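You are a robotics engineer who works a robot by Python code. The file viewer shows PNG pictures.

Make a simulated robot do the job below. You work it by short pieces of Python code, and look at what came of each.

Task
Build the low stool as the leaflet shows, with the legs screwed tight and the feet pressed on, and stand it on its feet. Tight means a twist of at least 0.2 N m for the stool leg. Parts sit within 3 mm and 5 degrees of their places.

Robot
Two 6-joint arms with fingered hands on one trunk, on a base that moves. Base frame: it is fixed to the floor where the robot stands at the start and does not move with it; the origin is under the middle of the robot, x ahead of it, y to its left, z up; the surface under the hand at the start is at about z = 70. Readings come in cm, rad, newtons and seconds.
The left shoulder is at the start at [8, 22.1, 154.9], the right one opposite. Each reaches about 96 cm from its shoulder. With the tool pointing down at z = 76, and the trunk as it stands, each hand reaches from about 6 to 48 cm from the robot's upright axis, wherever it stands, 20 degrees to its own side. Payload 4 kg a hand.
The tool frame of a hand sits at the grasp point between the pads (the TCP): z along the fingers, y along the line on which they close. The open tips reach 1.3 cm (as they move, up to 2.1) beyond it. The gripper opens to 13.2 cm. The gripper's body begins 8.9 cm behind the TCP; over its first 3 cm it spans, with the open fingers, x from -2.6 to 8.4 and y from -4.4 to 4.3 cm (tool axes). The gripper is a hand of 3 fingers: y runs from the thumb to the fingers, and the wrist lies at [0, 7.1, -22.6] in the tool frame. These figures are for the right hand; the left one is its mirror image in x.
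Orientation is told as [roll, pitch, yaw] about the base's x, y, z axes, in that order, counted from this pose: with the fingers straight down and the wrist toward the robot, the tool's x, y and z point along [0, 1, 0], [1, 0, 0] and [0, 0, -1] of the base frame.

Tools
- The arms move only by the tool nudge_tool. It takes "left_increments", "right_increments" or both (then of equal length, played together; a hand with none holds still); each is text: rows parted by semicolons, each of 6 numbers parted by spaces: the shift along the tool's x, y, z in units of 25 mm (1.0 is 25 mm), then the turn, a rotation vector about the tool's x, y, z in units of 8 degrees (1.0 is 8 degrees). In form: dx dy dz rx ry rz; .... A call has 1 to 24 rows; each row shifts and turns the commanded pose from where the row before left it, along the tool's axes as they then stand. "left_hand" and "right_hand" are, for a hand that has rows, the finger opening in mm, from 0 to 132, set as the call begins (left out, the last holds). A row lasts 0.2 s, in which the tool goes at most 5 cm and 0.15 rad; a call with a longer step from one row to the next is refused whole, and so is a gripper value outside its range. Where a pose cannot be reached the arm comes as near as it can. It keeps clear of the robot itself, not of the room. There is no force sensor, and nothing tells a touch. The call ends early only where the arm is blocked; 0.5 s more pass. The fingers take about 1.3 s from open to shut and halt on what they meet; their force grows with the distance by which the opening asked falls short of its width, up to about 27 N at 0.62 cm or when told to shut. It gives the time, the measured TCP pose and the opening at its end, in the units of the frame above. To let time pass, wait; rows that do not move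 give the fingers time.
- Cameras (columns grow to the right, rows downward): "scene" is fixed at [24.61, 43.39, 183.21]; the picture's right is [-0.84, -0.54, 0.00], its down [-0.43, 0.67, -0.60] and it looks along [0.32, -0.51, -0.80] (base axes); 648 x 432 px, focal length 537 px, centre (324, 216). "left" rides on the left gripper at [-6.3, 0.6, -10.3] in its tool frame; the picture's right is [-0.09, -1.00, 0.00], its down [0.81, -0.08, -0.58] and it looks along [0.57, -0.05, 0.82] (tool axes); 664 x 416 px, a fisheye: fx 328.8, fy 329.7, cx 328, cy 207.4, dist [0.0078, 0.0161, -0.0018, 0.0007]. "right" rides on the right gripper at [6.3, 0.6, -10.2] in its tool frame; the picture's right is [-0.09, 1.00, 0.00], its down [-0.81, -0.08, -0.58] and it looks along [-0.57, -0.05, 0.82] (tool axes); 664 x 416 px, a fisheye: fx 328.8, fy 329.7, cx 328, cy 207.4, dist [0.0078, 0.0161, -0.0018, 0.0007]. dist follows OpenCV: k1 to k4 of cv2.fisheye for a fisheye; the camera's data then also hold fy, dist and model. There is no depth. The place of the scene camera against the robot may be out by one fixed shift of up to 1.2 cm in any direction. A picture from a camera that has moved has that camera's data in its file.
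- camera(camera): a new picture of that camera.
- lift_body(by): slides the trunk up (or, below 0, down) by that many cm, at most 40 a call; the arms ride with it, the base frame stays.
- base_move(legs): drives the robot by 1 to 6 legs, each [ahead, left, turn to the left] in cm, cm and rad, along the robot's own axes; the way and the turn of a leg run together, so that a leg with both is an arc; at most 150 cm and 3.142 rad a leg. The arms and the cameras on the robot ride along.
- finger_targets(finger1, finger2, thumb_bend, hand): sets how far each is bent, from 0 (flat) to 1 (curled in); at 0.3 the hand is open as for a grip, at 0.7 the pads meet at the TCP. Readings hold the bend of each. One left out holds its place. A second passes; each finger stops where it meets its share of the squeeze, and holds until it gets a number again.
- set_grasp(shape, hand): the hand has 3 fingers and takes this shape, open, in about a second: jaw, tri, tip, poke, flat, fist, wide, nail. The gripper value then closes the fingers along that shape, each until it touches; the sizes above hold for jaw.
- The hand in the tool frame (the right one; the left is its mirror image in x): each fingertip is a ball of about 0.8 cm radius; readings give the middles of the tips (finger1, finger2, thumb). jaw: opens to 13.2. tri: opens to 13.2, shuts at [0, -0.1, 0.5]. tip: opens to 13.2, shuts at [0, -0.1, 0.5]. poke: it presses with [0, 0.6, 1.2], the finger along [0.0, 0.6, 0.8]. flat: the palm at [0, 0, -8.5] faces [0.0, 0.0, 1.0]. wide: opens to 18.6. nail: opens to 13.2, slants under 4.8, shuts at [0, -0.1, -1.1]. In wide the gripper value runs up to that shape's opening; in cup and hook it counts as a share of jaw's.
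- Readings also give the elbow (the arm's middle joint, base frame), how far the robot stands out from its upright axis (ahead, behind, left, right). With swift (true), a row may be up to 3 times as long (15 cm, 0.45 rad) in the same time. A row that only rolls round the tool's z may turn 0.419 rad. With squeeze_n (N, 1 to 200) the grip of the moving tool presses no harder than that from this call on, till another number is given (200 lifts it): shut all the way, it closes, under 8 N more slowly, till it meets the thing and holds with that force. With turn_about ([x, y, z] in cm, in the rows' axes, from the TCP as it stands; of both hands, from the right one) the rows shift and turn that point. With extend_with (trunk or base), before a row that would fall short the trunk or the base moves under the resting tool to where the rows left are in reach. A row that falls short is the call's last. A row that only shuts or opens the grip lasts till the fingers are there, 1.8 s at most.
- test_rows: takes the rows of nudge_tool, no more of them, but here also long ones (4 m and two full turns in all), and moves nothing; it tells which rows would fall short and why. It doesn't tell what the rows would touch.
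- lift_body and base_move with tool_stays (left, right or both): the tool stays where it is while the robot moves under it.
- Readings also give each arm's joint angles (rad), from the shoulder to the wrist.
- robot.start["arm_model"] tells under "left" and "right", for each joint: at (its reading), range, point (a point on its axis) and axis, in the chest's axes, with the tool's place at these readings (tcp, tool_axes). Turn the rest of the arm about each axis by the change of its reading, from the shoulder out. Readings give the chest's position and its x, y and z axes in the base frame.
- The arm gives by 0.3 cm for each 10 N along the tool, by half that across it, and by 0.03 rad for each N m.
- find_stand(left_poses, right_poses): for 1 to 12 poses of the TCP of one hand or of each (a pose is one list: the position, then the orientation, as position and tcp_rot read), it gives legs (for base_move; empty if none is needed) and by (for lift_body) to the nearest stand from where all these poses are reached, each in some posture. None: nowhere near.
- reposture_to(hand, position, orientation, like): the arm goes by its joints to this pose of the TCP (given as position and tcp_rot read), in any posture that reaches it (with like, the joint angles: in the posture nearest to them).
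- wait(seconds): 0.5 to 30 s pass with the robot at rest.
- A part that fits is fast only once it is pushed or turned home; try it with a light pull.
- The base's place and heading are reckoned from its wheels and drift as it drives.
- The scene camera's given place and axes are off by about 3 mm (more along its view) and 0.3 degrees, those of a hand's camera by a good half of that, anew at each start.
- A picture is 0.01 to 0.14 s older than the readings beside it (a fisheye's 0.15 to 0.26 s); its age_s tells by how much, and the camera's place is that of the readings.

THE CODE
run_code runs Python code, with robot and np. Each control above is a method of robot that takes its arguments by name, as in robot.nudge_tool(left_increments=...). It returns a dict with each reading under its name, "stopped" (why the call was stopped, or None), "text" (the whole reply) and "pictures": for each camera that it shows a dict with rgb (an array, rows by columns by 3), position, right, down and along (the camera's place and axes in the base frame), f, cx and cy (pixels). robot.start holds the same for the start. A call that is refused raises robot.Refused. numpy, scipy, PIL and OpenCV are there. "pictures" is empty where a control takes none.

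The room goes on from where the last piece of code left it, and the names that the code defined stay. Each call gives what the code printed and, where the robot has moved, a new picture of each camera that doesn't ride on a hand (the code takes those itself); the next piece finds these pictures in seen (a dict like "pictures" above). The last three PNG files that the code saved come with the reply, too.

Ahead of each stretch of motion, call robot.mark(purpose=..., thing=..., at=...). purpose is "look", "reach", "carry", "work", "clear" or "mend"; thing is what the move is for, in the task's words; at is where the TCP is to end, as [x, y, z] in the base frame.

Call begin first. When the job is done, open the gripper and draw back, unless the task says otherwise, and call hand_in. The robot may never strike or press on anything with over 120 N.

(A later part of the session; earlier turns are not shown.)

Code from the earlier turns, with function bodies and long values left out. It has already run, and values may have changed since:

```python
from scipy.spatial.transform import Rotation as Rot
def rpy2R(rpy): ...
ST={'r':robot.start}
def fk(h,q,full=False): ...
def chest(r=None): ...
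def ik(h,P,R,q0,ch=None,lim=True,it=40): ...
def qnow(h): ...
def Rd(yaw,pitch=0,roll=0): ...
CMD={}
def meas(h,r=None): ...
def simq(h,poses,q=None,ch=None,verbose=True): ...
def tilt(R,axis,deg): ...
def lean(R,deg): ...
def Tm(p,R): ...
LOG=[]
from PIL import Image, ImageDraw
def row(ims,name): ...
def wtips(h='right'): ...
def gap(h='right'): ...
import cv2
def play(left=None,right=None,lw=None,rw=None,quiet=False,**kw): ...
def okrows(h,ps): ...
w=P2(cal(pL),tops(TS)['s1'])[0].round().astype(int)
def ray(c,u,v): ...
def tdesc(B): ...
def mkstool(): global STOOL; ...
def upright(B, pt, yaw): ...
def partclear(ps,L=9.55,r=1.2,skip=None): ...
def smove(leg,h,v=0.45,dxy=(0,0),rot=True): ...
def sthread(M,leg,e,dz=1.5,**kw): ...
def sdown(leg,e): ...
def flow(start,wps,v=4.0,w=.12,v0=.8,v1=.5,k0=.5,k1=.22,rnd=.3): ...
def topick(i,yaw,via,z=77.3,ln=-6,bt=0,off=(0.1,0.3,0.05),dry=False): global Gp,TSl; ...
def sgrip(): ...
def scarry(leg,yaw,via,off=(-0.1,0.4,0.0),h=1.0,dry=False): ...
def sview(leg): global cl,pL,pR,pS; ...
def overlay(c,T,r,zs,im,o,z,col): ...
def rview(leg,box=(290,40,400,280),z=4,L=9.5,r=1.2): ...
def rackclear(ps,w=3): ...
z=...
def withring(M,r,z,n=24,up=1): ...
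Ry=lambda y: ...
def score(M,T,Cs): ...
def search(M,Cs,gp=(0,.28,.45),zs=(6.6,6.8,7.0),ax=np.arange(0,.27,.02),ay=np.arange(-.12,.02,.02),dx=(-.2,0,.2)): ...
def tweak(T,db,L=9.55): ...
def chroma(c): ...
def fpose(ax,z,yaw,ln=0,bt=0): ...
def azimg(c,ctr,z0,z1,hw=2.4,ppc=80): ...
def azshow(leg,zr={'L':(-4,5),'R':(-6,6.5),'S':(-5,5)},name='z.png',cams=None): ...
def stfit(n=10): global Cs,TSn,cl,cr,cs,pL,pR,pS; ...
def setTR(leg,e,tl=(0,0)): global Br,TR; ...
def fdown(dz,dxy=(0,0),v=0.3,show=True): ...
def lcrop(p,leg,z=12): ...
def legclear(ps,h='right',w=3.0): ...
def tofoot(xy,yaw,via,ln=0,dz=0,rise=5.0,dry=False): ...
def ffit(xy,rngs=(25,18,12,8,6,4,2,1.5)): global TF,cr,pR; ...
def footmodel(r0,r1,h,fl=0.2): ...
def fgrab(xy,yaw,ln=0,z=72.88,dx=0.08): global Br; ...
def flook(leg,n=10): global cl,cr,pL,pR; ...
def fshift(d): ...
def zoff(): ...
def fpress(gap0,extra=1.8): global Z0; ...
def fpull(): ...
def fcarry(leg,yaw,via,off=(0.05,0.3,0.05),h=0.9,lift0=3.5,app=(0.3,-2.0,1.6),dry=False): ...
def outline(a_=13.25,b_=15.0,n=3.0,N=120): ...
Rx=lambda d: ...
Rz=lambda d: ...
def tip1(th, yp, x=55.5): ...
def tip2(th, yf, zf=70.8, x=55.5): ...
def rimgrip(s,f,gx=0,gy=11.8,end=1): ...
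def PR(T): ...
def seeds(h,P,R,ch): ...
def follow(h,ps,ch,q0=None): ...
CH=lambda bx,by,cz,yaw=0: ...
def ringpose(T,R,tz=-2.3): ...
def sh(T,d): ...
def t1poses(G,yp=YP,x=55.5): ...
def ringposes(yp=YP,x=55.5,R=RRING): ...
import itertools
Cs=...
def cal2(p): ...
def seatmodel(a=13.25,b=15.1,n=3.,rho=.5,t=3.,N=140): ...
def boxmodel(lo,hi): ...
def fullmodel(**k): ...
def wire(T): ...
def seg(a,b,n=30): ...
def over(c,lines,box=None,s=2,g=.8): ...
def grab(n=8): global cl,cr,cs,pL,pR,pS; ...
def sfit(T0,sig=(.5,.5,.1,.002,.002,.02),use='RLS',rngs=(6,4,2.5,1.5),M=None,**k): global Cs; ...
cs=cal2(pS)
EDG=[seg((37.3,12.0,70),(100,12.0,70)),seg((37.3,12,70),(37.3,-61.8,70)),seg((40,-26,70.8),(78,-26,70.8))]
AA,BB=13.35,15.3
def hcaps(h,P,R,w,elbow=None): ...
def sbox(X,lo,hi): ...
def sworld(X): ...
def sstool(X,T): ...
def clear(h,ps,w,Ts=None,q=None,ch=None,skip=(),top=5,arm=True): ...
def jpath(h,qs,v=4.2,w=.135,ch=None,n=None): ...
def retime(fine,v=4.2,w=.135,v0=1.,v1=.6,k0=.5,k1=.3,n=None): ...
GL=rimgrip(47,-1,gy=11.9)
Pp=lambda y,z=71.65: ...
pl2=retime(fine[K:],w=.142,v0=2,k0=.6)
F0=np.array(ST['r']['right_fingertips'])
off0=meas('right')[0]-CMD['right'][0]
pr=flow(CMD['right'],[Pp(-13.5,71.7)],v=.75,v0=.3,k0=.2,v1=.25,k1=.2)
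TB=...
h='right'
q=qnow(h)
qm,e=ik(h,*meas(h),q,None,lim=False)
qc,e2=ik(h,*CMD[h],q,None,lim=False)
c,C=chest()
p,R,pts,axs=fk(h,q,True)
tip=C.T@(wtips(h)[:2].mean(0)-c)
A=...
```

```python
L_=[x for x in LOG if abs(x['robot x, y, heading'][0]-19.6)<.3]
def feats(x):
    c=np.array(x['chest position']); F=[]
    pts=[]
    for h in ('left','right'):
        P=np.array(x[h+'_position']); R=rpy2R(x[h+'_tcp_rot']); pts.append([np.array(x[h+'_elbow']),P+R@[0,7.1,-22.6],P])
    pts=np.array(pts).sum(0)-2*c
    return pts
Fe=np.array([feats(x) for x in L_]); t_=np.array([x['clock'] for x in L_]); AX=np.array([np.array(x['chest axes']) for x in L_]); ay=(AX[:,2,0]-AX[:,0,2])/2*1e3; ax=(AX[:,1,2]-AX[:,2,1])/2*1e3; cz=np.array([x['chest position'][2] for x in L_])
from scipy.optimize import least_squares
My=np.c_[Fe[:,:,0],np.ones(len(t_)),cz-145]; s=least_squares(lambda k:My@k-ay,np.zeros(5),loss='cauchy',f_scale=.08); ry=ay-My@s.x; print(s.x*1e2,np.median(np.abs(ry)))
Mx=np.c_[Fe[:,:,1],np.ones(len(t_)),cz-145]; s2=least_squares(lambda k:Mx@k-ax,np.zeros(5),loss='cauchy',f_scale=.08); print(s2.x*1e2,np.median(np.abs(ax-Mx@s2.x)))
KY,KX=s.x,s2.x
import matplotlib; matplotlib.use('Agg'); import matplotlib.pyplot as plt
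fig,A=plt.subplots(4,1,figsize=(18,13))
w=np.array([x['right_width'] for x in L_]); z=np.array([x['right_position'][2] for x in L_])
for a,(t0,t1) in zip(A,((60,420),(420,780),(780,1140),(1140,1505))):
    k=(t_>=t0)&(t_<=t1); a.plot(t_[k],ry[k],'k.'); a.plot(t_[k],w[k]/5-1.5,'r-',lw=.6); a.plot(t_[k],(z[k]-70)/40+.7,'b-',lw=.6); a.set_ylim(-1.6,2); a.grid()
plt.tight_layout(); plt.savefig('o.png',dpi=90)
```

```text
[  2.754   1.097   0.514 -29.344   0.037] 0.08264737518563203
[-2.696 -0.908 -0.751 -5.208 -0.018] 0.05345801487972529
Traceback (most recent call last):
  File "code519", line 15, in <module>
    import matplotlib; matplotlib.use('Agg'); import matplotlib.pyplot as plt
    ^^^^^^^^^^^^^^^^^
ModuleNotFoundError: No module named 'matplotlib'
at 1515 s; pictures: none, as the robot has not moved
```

```python
w=np.array([x['right_width'] for x in L_]); z=np.array([x['right_position'][2] for x in L_]); wl=np.array([x['left_width'] for x in L_])
im=np.full((1280,1800,3),255,np.uint8)
for j,(t0,t1) in enumerate(((60,420),(420,780),(780,1140),(1140,1505))):
    X=lambda t:int(40+(t-t0)/(t1-t0)*1740); Y=lambda v:int(j*320+180-np.clip(v,-1.55,1.95)*88)
    for v in (-1,-.5,0,.5,1): cv2.line(im,(40,Y(v)),(1780,Y(v)),(200,200,200),1); cv2.putText(im,'%g'%v,(2,Y(v)),0,.4,(0,0,0),1)
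    for t in range(t0,t1,20): cv2.putText(im,'%d'%t,(X(t),j*320+316),0,.4,(0,0,0),1)
    k=np.where((t_>=t0)&(t_<=t1))[0]
    for a,b in zip(k[:-1],k[1:]):
        cv2.line(im,(X(t_[a]),Y(w[a]/6-1.5)),(X(t_[b]),Y(w[b]/6-1.5)),(255,0,0),1); cv2.line(im,(X(t_[a]),Y((z[a]-70)/45+.8)),(X(t_[b]),Y((z[b]-70)/45+.8)),(0,0,255),1)
    for a in k: cv2.circle(im,(X(t_[a]),Y(ry[a])),2,(0,0,0),-1)
Image.fromarray(im).save('o.png')
```

```text
at 1515 s; pictures: o.png
```

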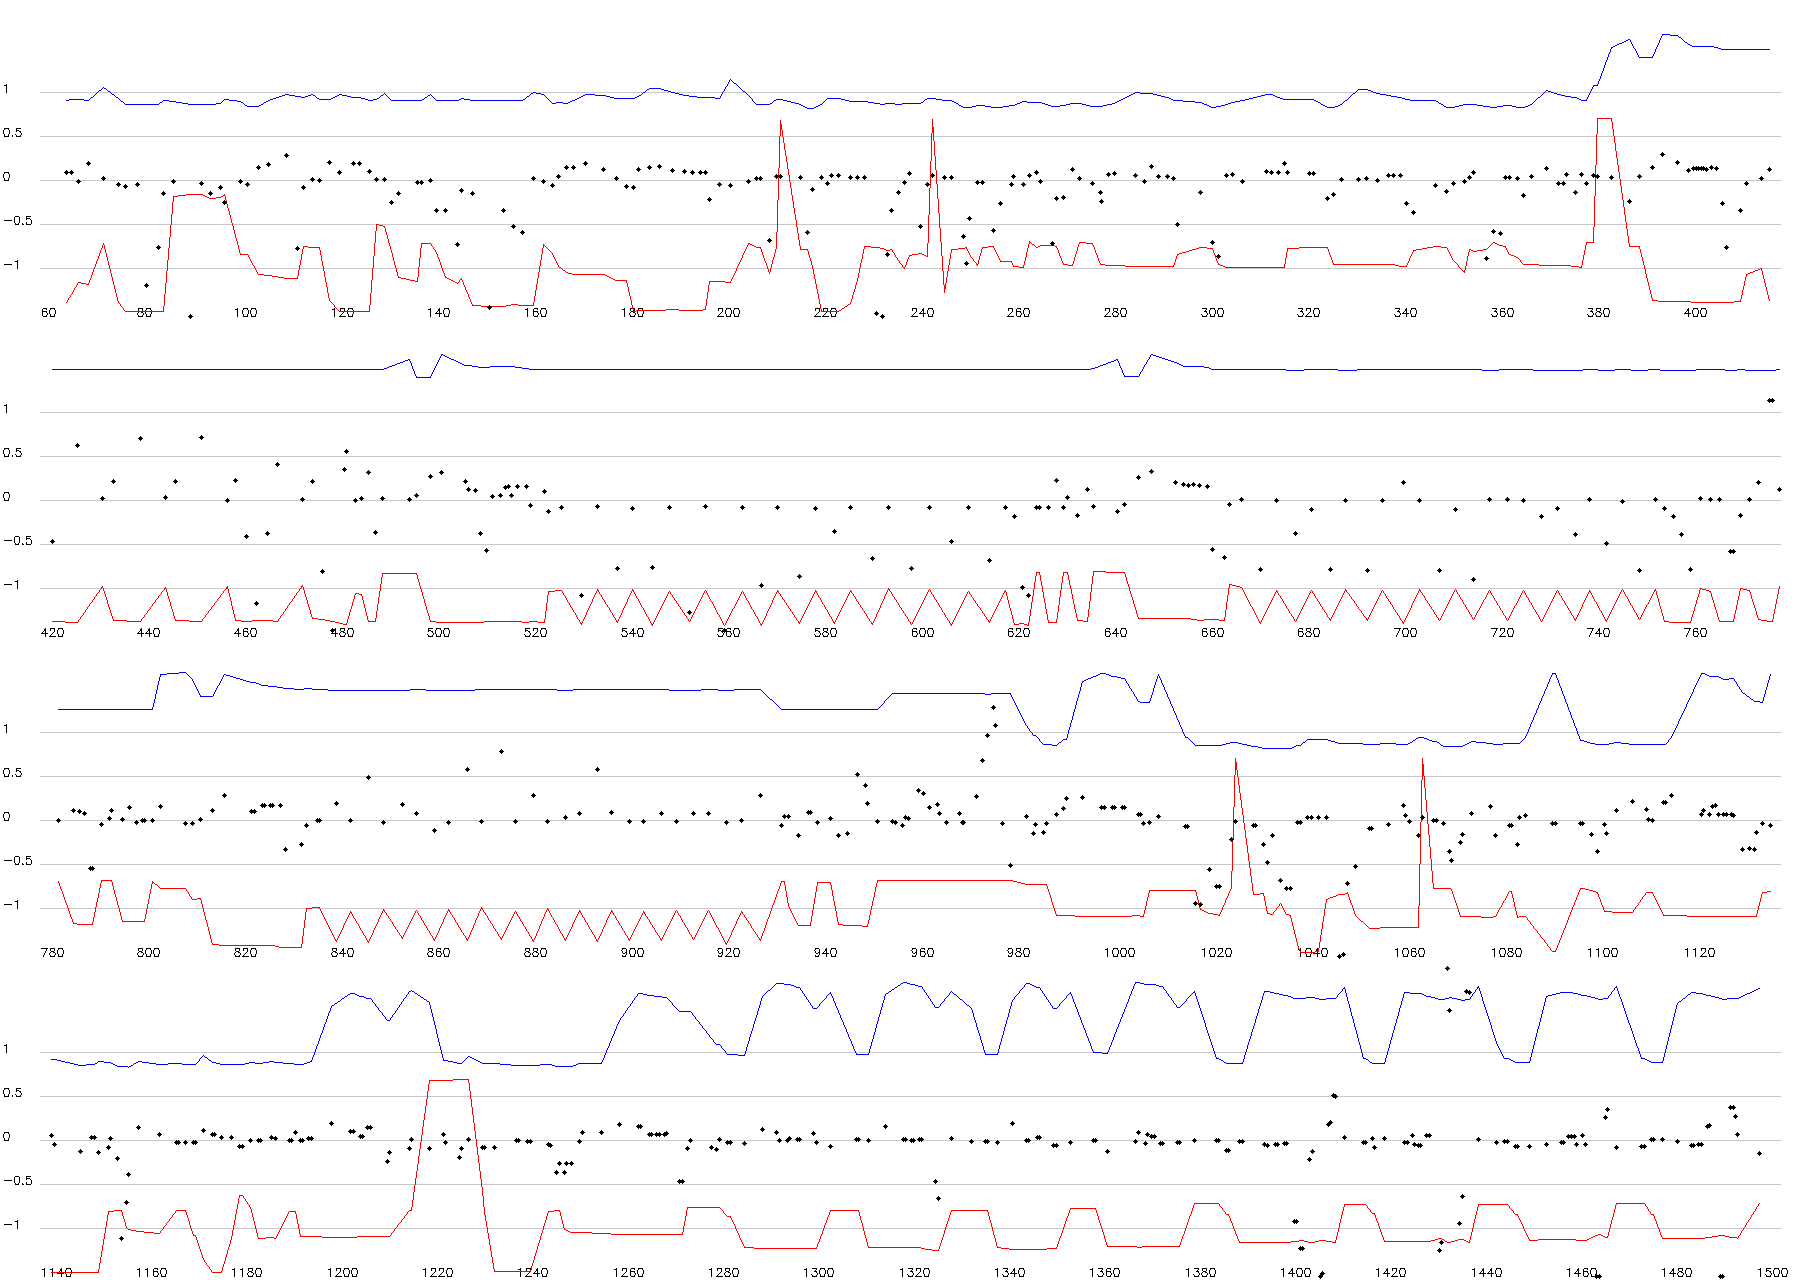

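```python
np.set_printoptions(precision=2,suppress=True,linewidth=200)
RHO=.3
def tipA(T0,th):   # T0: stool flat on its seat; roll about its -y rim
    t=np.radians(th)
    if th<=90: c=np.array([0,-(BB-RHO),RHO]); w=np.array([0,-(BB-RHO)-RHO*t,RHO])
    else: c=np.array([0,-(BB-RHO),3-RHO]); w=np.array([0,-(BB-RHO)-RHO*t-(3-2*RHO),RHO])
    R=Rx(th); return T0@Tm(w-R@c,R)
TB2=sh(TB,[0,1.5,0]); RC=np.array([0,9.5,24.4,1])
T88=tipA(TB2,88); print((T88@RC)[:3])
for ln,tl in itertools.product((0,-10,-20),(10,20,30)):
    R=tilt(lean(Rd(-88),ln),[0,1,0],tl)
    ps=[ringpose(T88,R,10),ringpose(T88,R,-2.6)]+[ringpose(sh(T88,[0,d,.7]),R,-1.7) for d in (0,8,16,23)]
    m,wh,Q=follow('right',ps,chest(),qnow('right')); m2,wh2,_=follow('right',[(np.array([52,-37,112.]),R)],chest(),Q[0]); print(ln,tl,'%.2f'%m,wh,'wait %.2f'%m2,wh2,Q[1],Q[-1])
ths=np.arange(0,89,4); Ts_=[tipA(TB2,t) for t in ths]; ps=[PR(T@GL) for T in Ts_]
print(follow('left',ps,chest(),qnow('left'))[:2]); clear('left',ps,3.0,Ts_,skip=[('seat','tip')])
```

```text
[ 56.93 -36.13  95.62]
0 10 -0.12 (0, 4) wait -0.26 (0, 4) [-0.02  0.38  1.77  0.75 -1.89  1.83] [-0.46  0.52  1.58  0.56 -1.62  2.1 ]
0 20 -0.04 (0, 4) wait -0.18 (0, 4) [-0.02  0.29  1.88  0.72 -1.77  1.72] [-0.49  0.44  1.7   0.48 -1.52  2.03]
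0 30 0.09 (0, 4) wait -0.08 (0, 4) [-0.01  0.19  1.96  0.71 -1.63  1.6 ] [-0.52  0.35  1.79  0.41 -1.39  1.95]
-10 10 -0.05 (0, 4) wait -0.14 (0, 4) [ 0.05  0.36  1.74  0.93 -1.84  1.83] [-0.4   0.47  1.62  0.73 -1.54  2.08]
-10 20 0.04 (0, 4) wait -0.06 (0, 4) [ 0.05  0.27  1.85  0.91 -1.72  1.72] [-0.43  0.39  1.73  0.65 -1.42  2.01]
-10 30 0.16 (0, 4) wait 0.04 (0, 4) [ 0.06  0.18  1.93  0.89 -1.58  1.6 ] [-0.46  0.3   1.81  0.58 -1.28  1.93]
-20 10 0.02 (0, 4) wait -0.02 (0, 4) [ 0.11  0.35  1.7   1.11 -1.8   1.81] [-0.34  0.43  1.63  0.9  -1.45  2.03]
-20 20 0.11 (0, 4) wait 0.06 (0, 4) [ 0.12  0.26  1.81  1.09 -1.67  1.71] [-0.37  0.34  1.74  0.83 -1.33  1.96]
-20 30 0.23 (0, 4) wait 0.17 (0, 4) [ 0.12  0.17  1.89  1.08 -1.54  1.58] [-0.41  0.25  1.82  0.76 -1.18  1.88]
(np.float64(0.22528594380492595), (22, 4))
left clear: [('table', (1.1, 'thtip', 0)), ('seat', (1.2, 'f2prox', 22)), ('legs', (2.7, 'f2prox', 22)), ('bars', (3.1, 'f2prox', 22)), ('tleg', (4.8, 'cam', 0))]
at 1515 s; pictures: none, as the robot has not moved
```

```python
g=CMD['right']; e=(g[0]+[0,1.5,0],g[1]); RW=(np.array([53.,-37,112.5]),tilt(lean(Rd(-88),-20),[0,1,0],35))
pa=[(g[0]+[0,d,0],g[1]) for d in (.4,.9,1.3,1.5,1.5)]
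pb=flow(e,[(e[0]+[-.3,-7,2.5],g[1]),(np.array([53.5,-27,90.]),tilt(lean(Rd(-88),-20),[0,1,0],20)),RW],v=4.3,w=.13,v0=1.2,k1=.35,v1=.8)
pr=pa+pb; print(len(pr)); clear('right',pb[1:],9.5,TB2); simq('right',pr)
Pg,Rg=PR(TB2@GL); Pg=Pg+[0,0,.05]
pl=[CMD['left']]*7+flow(CMD['left'],[(Pg,Rg)],v=1.3,v0=.4,k0=.3,v1=.25,k1=.25); print(len(pl),Pg); clear('left',pl,6.2,TB2); simq('left',pl)
if len(pr)<=24 and okrows('left',pl) and okrows('right',pr):
    robot.mark(purpose='reach',thing='seat',at=[round(float(v),1) for v in Pg])
    play(left=pl,right=pr,lw=62)
    print(wtips('left'),ST['r']['chest axes'])
    grab(); TB=sfit(TB2,sig=(1,.5,.001,.0005,.0005,.05),rngs=(10,6,4,2.5,1.5))
    row([over(Cs['R'],wire(TB)+EDG)],'r.png'); row([over(Cs['L'],wire(TB)+EDG)],'l.png'); row([over(cs,wire(TB)+EDG,(190,160,420,432),4)],'s.png')
```

```text
21
right clear: [('table', (2.0, 'f2tip', 0)), ('seat', (2.0, 'f2tip', 0)), ('legs', (3.5, 'palm', 0)), ('rails', (4.6, 'neck', 0)), ('bars', (5.7, 'thtip', 0))]
right 21 rows; err 0.00 margin (0.228, 'row', 20, 'joint', 4) max dq 0.15 q [ 0.18  0.34  2.32  1.15 -1.78  2.04]
19 [54.69 14.72 71.55]
left clear: [('table', (1.1, 'thtip', 18)), ('seat', (1.3, 'cam', 18)), ('legs', (2.9, 'f2tip', 11)), ('bars', (3.2, 'f2tip', 11)), ('tleg', (4.8, 'cam', 18))]
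left 19 rows; err 0.01 margin (0.688, 'row', 6, 'joint', 2) max dq 0.03 q [ 0.75  0.32  0.73  0.98 -1.17 -1.92]
left t=1520.0 [54.42 14.84 71.72] [153.21 -89.95 166.04] w 6.18 | meas-cmd [-0.27  0.12  0.17] [-0.02 -0.07  0.1 ] chest [-1.71, -21.89, 133.11]
right t=1520.0 [ 53.14 -37.23 112.38] [ 34.66  19.88 -88.06] w 9.37 | meas-cmd [ 0.14 -0.23 -0.12] [-0.13  0.31  0.05] chest [-1.71, -21.89, 133.11]
[[54.   13.58 75.56]
 [55.57 15.44 75.65]
 [54.76 14.55 67.71]] [[1.0, -0.0005, -0.0022], [0.0005, 1.0, -0.0005], [0.0022, 0.0005, 1.0]]
R n {'st': 165} med 0.15 dcam [ 0.3  -0.06 -0.08] [-0.21 -0.44  0.1 ] bias 0.03
L n {'st': 29} med 0.07 dcam [ 0.1   0.06 -0.08] [-0.1   0.02 -0.15] bias 0.23
S n {'st': 176} med 0.17 dcam [ 0. -0. -0.] [ 0. -0.  0.] bias 0.15
stool [55.5   2.65 70.  ] rot xyz [0.01 0.06 2.17] sd [0.01 0.02 0.  ] [0.03 0.04 0.08]
at 1520 s; pictures: scene, r.png, l.png, s.png
```

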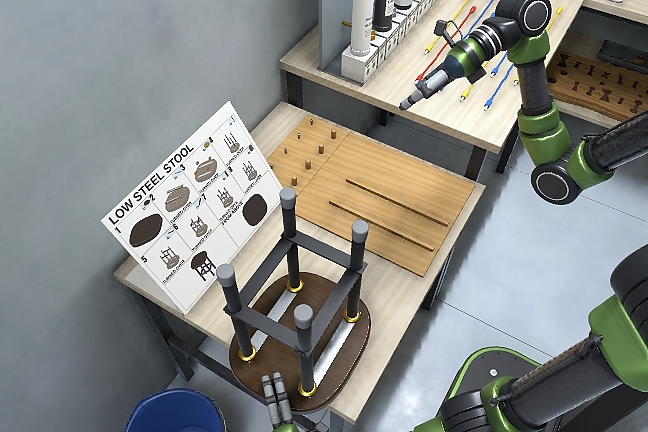

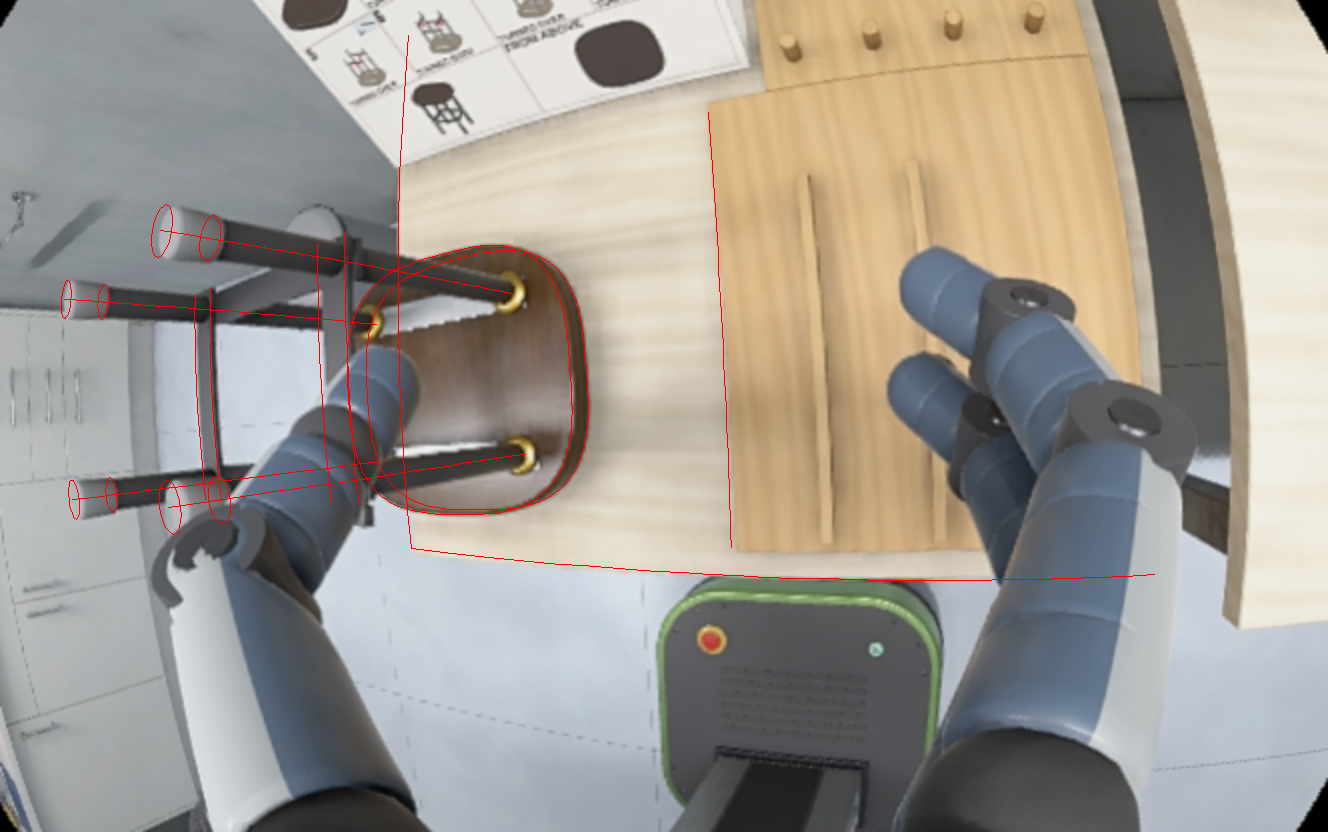

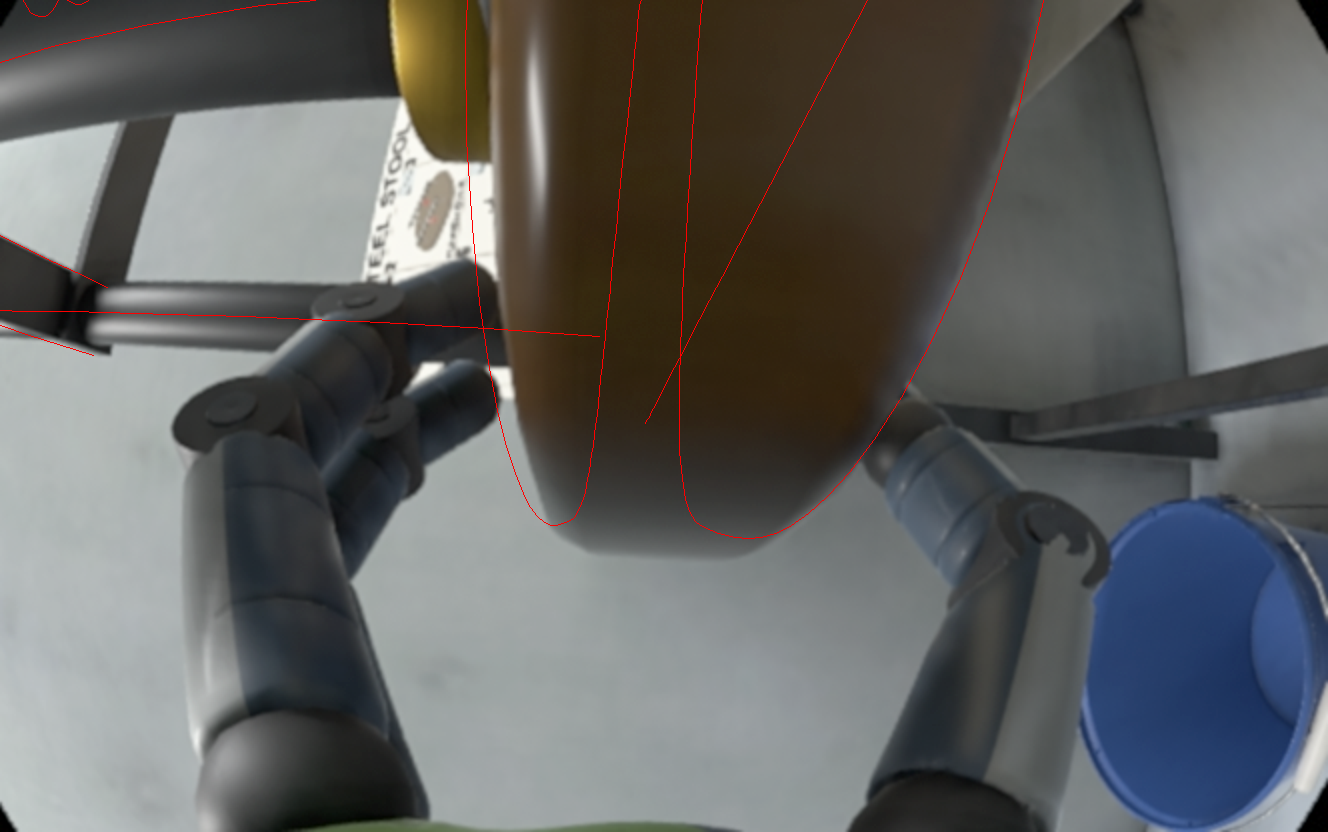

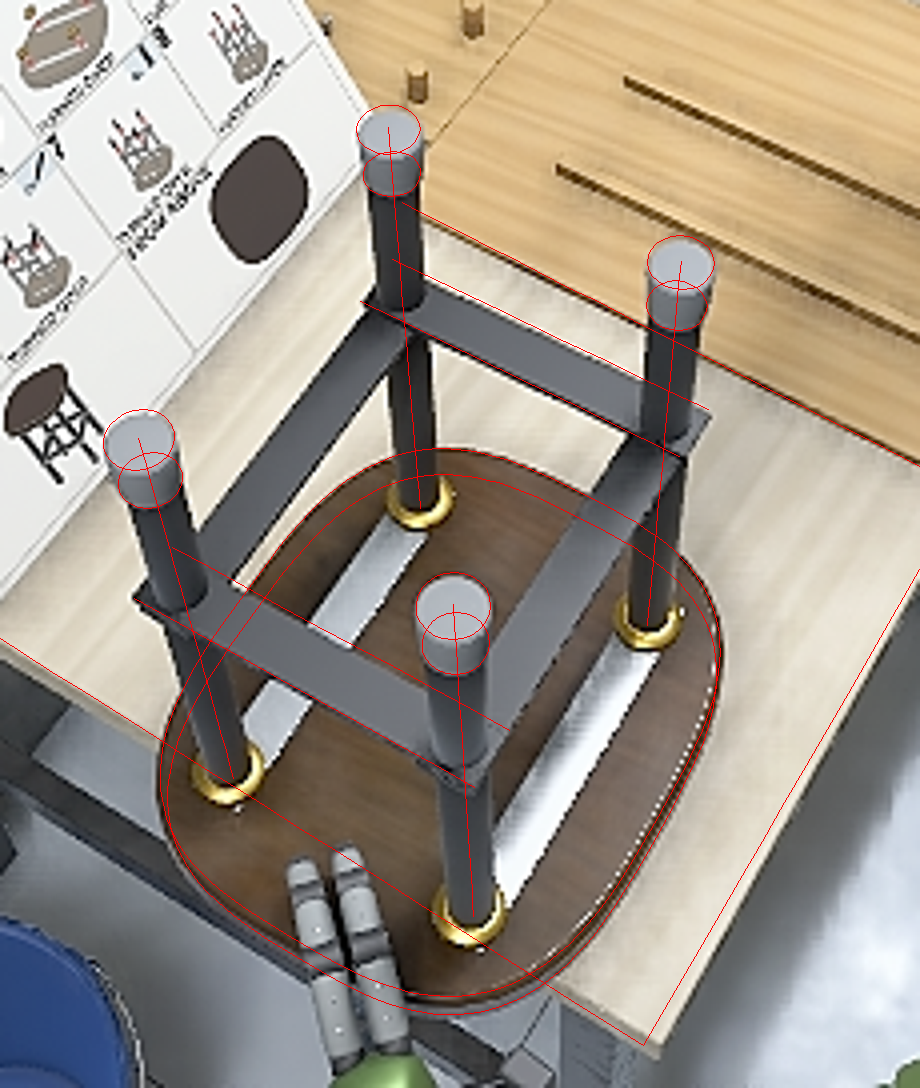

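```python
def gauge(r=None):
    x=r or ST['r']; F=feats(x); A=np.array(x['chest axes']); cz=x['chest position'][2]
    return np.array([(A[1,2]-A[2,1])/2*1e3-np.r_[F[:,1],1,cz-145]@KX,(A[2,0]-A[0,2])/2*1e3-np.r_[F[:,0],1,cz-145]@KY])
G0=gauge(); print('g0',G0)
TB=Tm([55.5,2.65,70],Rz(2.17))
g=CMD['left']; g1=(g[0]+[.1,0,-.2],g[1])
robot.mark(purpose='work',thing='stool',at=[54.7,14.6,74.0])
play(left=[g1]*8,lw=0,squeeze_n=200); print(wtips('left'),gap('left'),gauge()-G0)
GLc=np.linalg.inv(TB)@Tm(*CMD['left']); GLm=np.linalg.inv(TB)@Tm(*meas('left')); print(GLc[:3,3],GLm[:3,3])
if 2.4<ST['r']['left_width']<3.2:
    FL0=np.array(ST['r']['left_fingertips'])
    play(left=[PR(tipA(TB,t)@GLc) for t in (.5,1.4,2.6,3.8,5,5.8,6.2)]); print(np.array(ST['r']['left_fingertips'])-FL0,gauge()-G0)
    grab(); T_=sfit(tipA(TB,4.5),sig=(.5,.5,.5,.04,.02,.02),rngs=(10,6,4,2.5,1.5))
    print((np.linalg.inv(T_)@Tm(*meas('left')))[:3,3])
    row([over(Cs['L'],wire(T_)+EDG)],'l.png'); row([over(Cs['R'],wire(T_)+EDG)],'r.png')
```

```text
g0 [ 0.1  -0.13]
left t=1522.0 [54.78 14.64 71.55] [163.46 -89.78 155.5 ] w 2.67 | meas-cmd [-0.01 -0.08  0.2 ] [-0.1  -0.22 -0.18] chest [-1.67, -21.9, 133.1]
[[54.32 13.53 73.69]
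 [55.99 15.23 73.68]
 [55.01 14.44 69.56]] 4.12810186405326 [0.01 0.3 ]
[-0.26 12.09  1.35] [-0.27 12.01  1.55]
left t=1523.9 [54.89 14.45 74.21] [ 41.25 -83.88 -82.22] w 2.86 | meas-cmd [ 0.09  0.03 -0.06] [-0.14  0.58 -0.08] chest [-1.42, -21.61, 133.07]
[[-0.14 -0.95 -0.13]
 [-0.05 -1.02 -0.24]
 [ 0.01 -0.96  0.13]] [-1.3   2.41]
R n {'st': 148} med 0.16 dcam [ 0.5  -0.14  0.11] [-0.12 -0.68  0.  ] bias 0.08
L n {'st': 54} med 0.11 dcam [ 0.04 -0.14 -0.11] [-0.01  0.03  0.21] bias 0.28
S n {'st': 178} med 0.16 dcam [-0.  0. -0.] [ 0. -0.  0.] bias 0.15
stool [55.67  2.6  70.9 ] rot xyz [3.64 0.08 1.57] sd [0.03 0.05 0.09] [0.11 0.07 0.07]
[-0.46 12.05  2.55]
at 1524 s; pictures: scene, l.png, r.png
```

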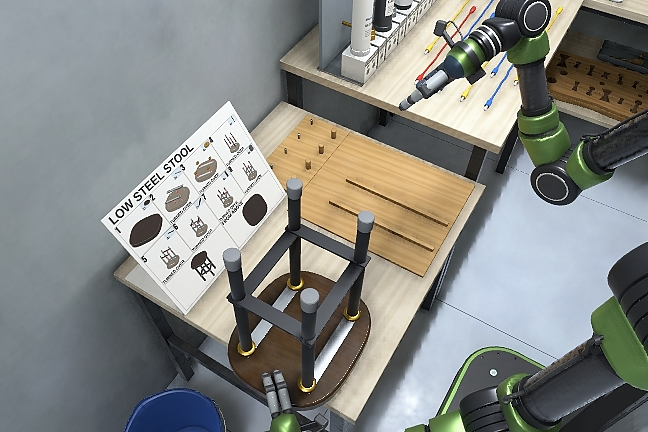

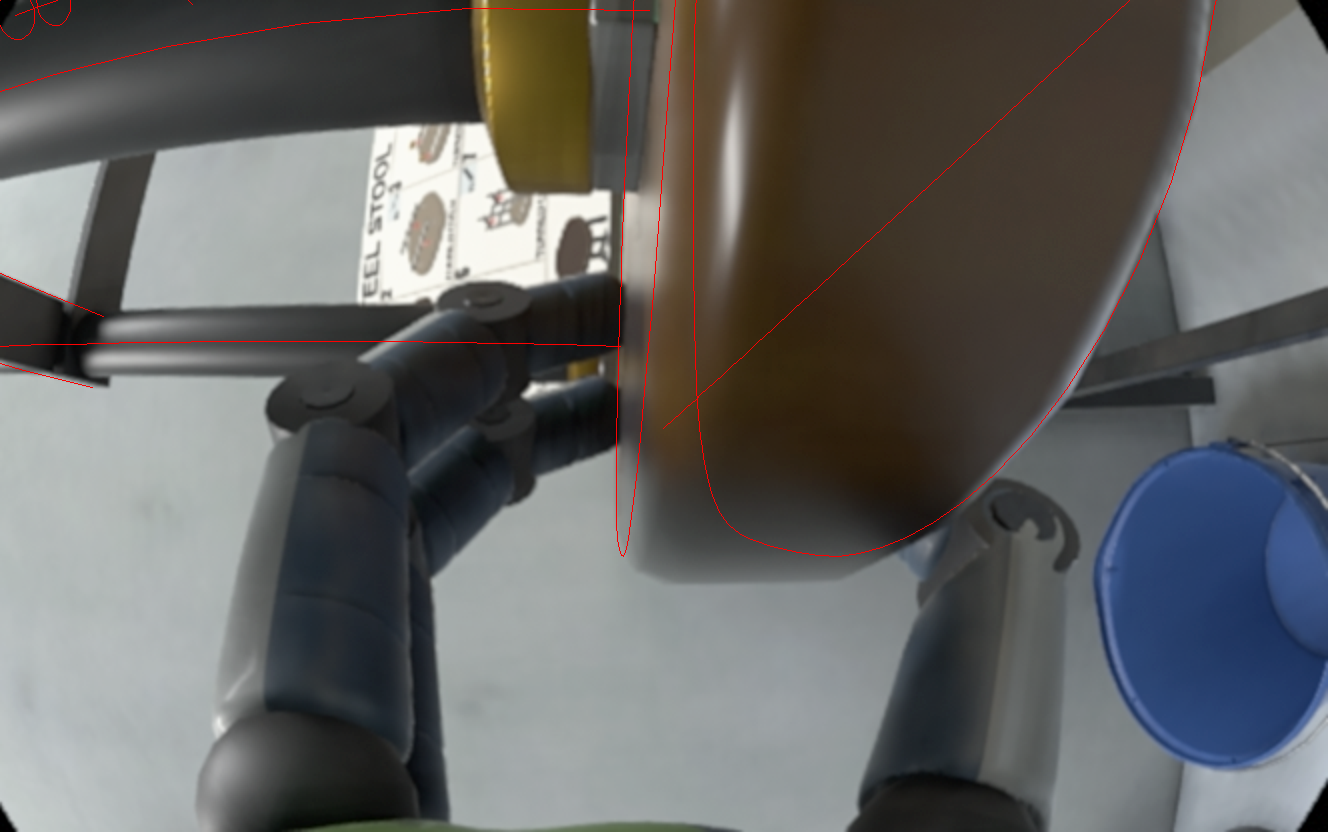

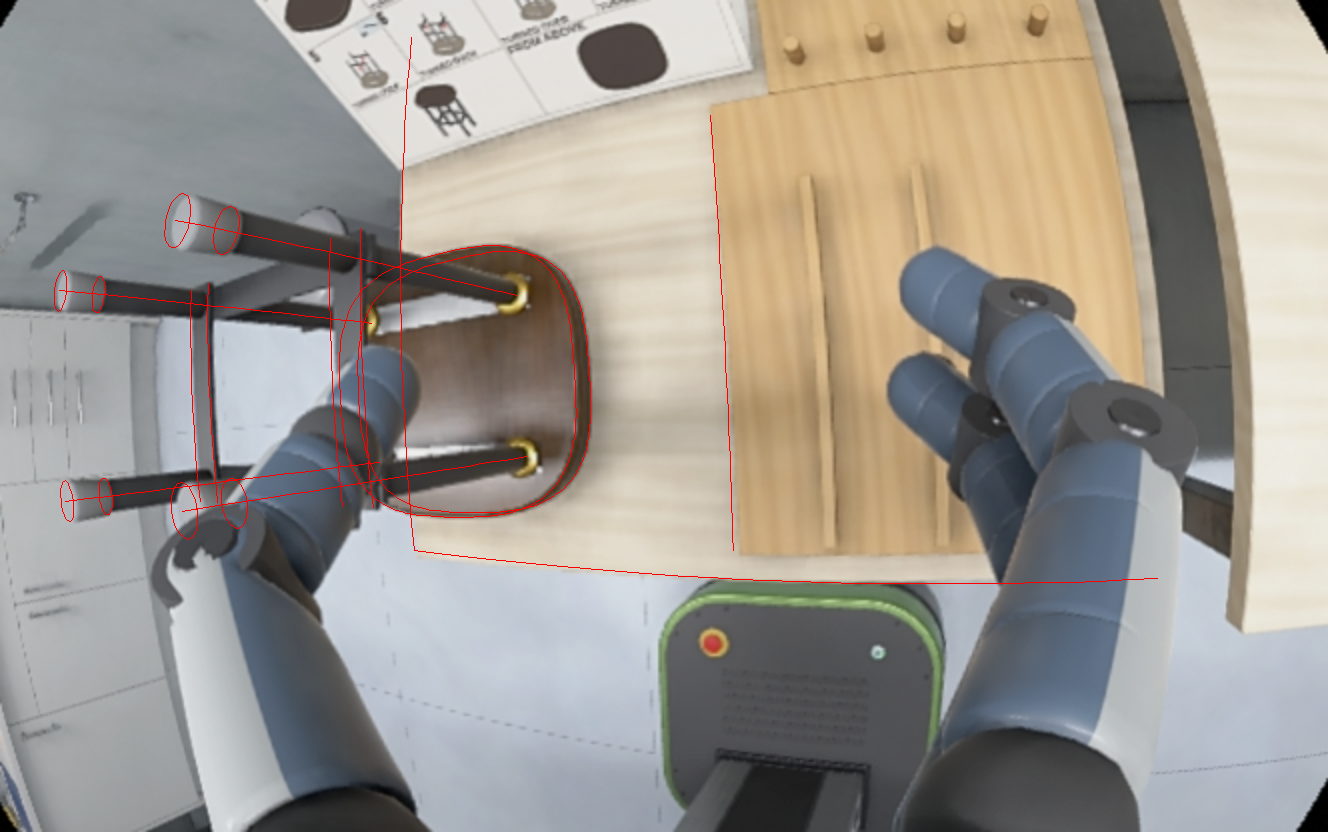

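```python
print(ST['r']['left_bend'],ST['r']['left_fingertips'],FL0)
for f,s in itertools.product((1,),(20,35,50,65)):
    best=[]
    for bx,by,cz in itertools.product((4,-2,-10),(-22,-12,-2),(125,133,145)):
        ps=[PR(tip2(th,-27.7)@rimgrip(s,f,gy=11.9)) for th in np.arange(95,181,12.1)]+[PR(tip2(180,y)@rimgrip(s,f,gy=11.9)) for y in (-17,-7,3)]
        d=follow('right',ps,CH(bx,by,cz)); best.append((round(float(d[0]),2),d[1],(bx,by,cz)))
    print(f,s,sorted(best,key=lambda b:-b[0])[:4],[b for b in best if b[2]==(-2,-22,133)])
```

```text
[0.69, 0.69, 0.58] [[-1.27, 1.19, 0.26], [1.19, 1.11, 0.29], [0.01, -2.95, 0.43]] [[-1.13  2.14  0.39]
 [ 1.24  2.13  0.53]
 [ 0.   -1.99  0.3 ]]
1 20 [(0.02, (3, 4), (-10, -12, 145)), (-0.1, (3, 4), (-2, -12, 145)), (-0.1, (3, 4), (-2, -2, 145)), (-0.15, (3, 4), (4, -22, 145))] [(-0.36, (3, 4), (-2, -22, 133))]
1 35 [(0.17, (3, 4), (-10, -12, 145)), (0.17, (4, 4), (-10, -2, 145)), (0.08, (3, 4), (-2, -12, 145)), (0.08, (4, 4), (-2, -2, 145))] [(-0.23, (4, 4), (-2, -22, 133))]
1 50 [(0.37, (4, 4), (-10, -2, 145)), (0.34, (2, 4), (-10, -12, 145)), (0.27, (6, 4), (-2, -2, 145)), (0.23, (1, 4), (-2, -12, 145))] [(-0.07, (4, 4), (-2, -22, 133))]
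1 65 [(0.46, (1, 4), (-10, -12, 145)), (0.46, (4, 2), (-10, -2, 145)), (0.24, (4, 2), (-2, -12, 145)), (0.23, (4, 2), (-2, -2, 145))] [(0.08, (5, 2), (-2, -22, 133))]
at 1524 s; pictures: none, as the robot has not moved
```

```python
def flatof(T):
    e=Rot.from_matrix(T[:3,:3]).as_euler('xyz',degrees=True); T0=Tm([0,0,70],Rz(e[2])); p=T[:3,3]-tipA(T0,e[0])[:3,3]; T0[:2,3]=p[:2]; return T0,e[0],p[2]
T0,th0,dz=flatof(T_); print(T0[:3,3],th0,dz)
Ga=np.linalg.inv(tipA(T0,th0))@Tm(*CMD['left']); Gb=np.linalg.inv(tipA(T0,6.2))@Tm(*CMD['left']); print(Ga[:3,3],Gb[:3,3])
def ease(a,b,n,r0=3,r1=3):
    wt=np.array([min(1,(i+1)/(r0+1),(n-i)/(r1+1)) for i in range(n)]); return a+(b-a)*np.cumsum(wt)/wt.sum()
ths=np.arange(4,96,3.); Ts_=[tipA(T0,t) for t in ths]
clear('right',[CMD['right']]*len(ths),9.5,Ts_)
ths=ease(6.2,51,15); pl=[PR(tipA(T0,t)@Gb) for t in ths]; simq('left',pl); clear('left',pl,3.,[tipA(T0,t-2) for t in ths],skip=[('seat','tip')])
if okrows('left',pl):
    robot.mark(purpose='work',thing='stool',at=[round(float(v),1) for v in pl[-1][0]])
    play(left=pl); print(ST['r']['left_bend'],np.array(ST['r']['left_fingertips']),gauge()-G0)
    grab(); dy=np.array(ST['r']['left_fingertips'])[:,1]@[.25,.25,.5]
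    T_=sfit(tipA(T0,51+np.degrees(dy/27)),sig=(.5,.5,.5,.04,.02,.02),rngs=(10,6,4,2.5,1.5)); print((np.linalg.inv(T_)@Tm(*meas('left')))[:3,3],flatof(T_))
    row([over(Cs['L'],wire(T_)+EDG)],'l.png'); row([over(Cs['R'],wire(T_)+EDG)],'r.png'); row([over(cs,wire(T_)+EDG,(190,100,480,400),3)],'s.png')
```

```text
[55.66  2.63 70.  ] 3.642761281067632 -0.05161036865557378
[-0.54 12.02  2.56] [-0.54 12.11  1.35]
right clear: [('feet', (2.9, 'thtip', 18)), ('legs', (3.5, 'thtip', 18)), ('rails', (11.1, 'thtip', 22)), ('seat', (18.6, 'thtip', 30)), ('t2', (20.9, 'fore', 30))]
left 15 rows; err 0.00 margin (0.423, 'row', 14, 'joint', 2) max dq 0.12 q [ 0.2  -0.07  2.14 -0.08 -1.44 -1.21]
left clear: [('seat', (0.6, 'thprox', 14)), ('table', (1.9, 'thmid', 0)), ('legs', (2.7, 'f2prox', 14)), ('bars', (3.3, 'cam', 14)), ('tleg', (7.0, 'cam', 0))]
left t=1527.4 [55.12  3.49 92.32] [ 47.5  -39.08 -88.58] w 2.67 | meas-cmd [ 0.03 -0.11  0.29] [-0.08  0.   -0.26] chest [-1.68, -21.94, 133.11]
[0.65, 0.65, 0.61] [[-1.18  1.71  0.49]
 [ 1.25  1.74  0.44]
 [ 0.08 -2.41  0.4 ]] [0.35 0.66]
R n {'st': 123} med 0.16 dcam [ 0.31 -0.58 -0.18] [-0.39 -0.46 -0.07] bias 0.16
L n {'st': 40} med 0.14 dcam [-0.14  0.1  -0.05] [-0.03  0.01  0.03] bias 0.27
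S n {'st': 342} med 0.13 dcam [-0.  0. -0.] [-0.  0.  0.] bias 0.07
stool [55.77 -2.87 82.03] rot xyz [50.59  0.67  2.41] sd [0.03 0.07 0.02] [0.07 0.04 0.03]
[-0.5 12.   1.6] (array([[ 1.  , -0.04,  0.  , 55.54],
       [ 0.04,  1.  ,  0.  ,  2.64],
       [ 0.  ,  0.  ,  1.  , 70.  ],
       [ 0.  ,  0.  ,  0.  ,  1.  ]]), np.float64(50.590226625893024), np.float64(0.32690137713103695))
at 1527 s; pictures: scene, l.png, r.png, s.png
```

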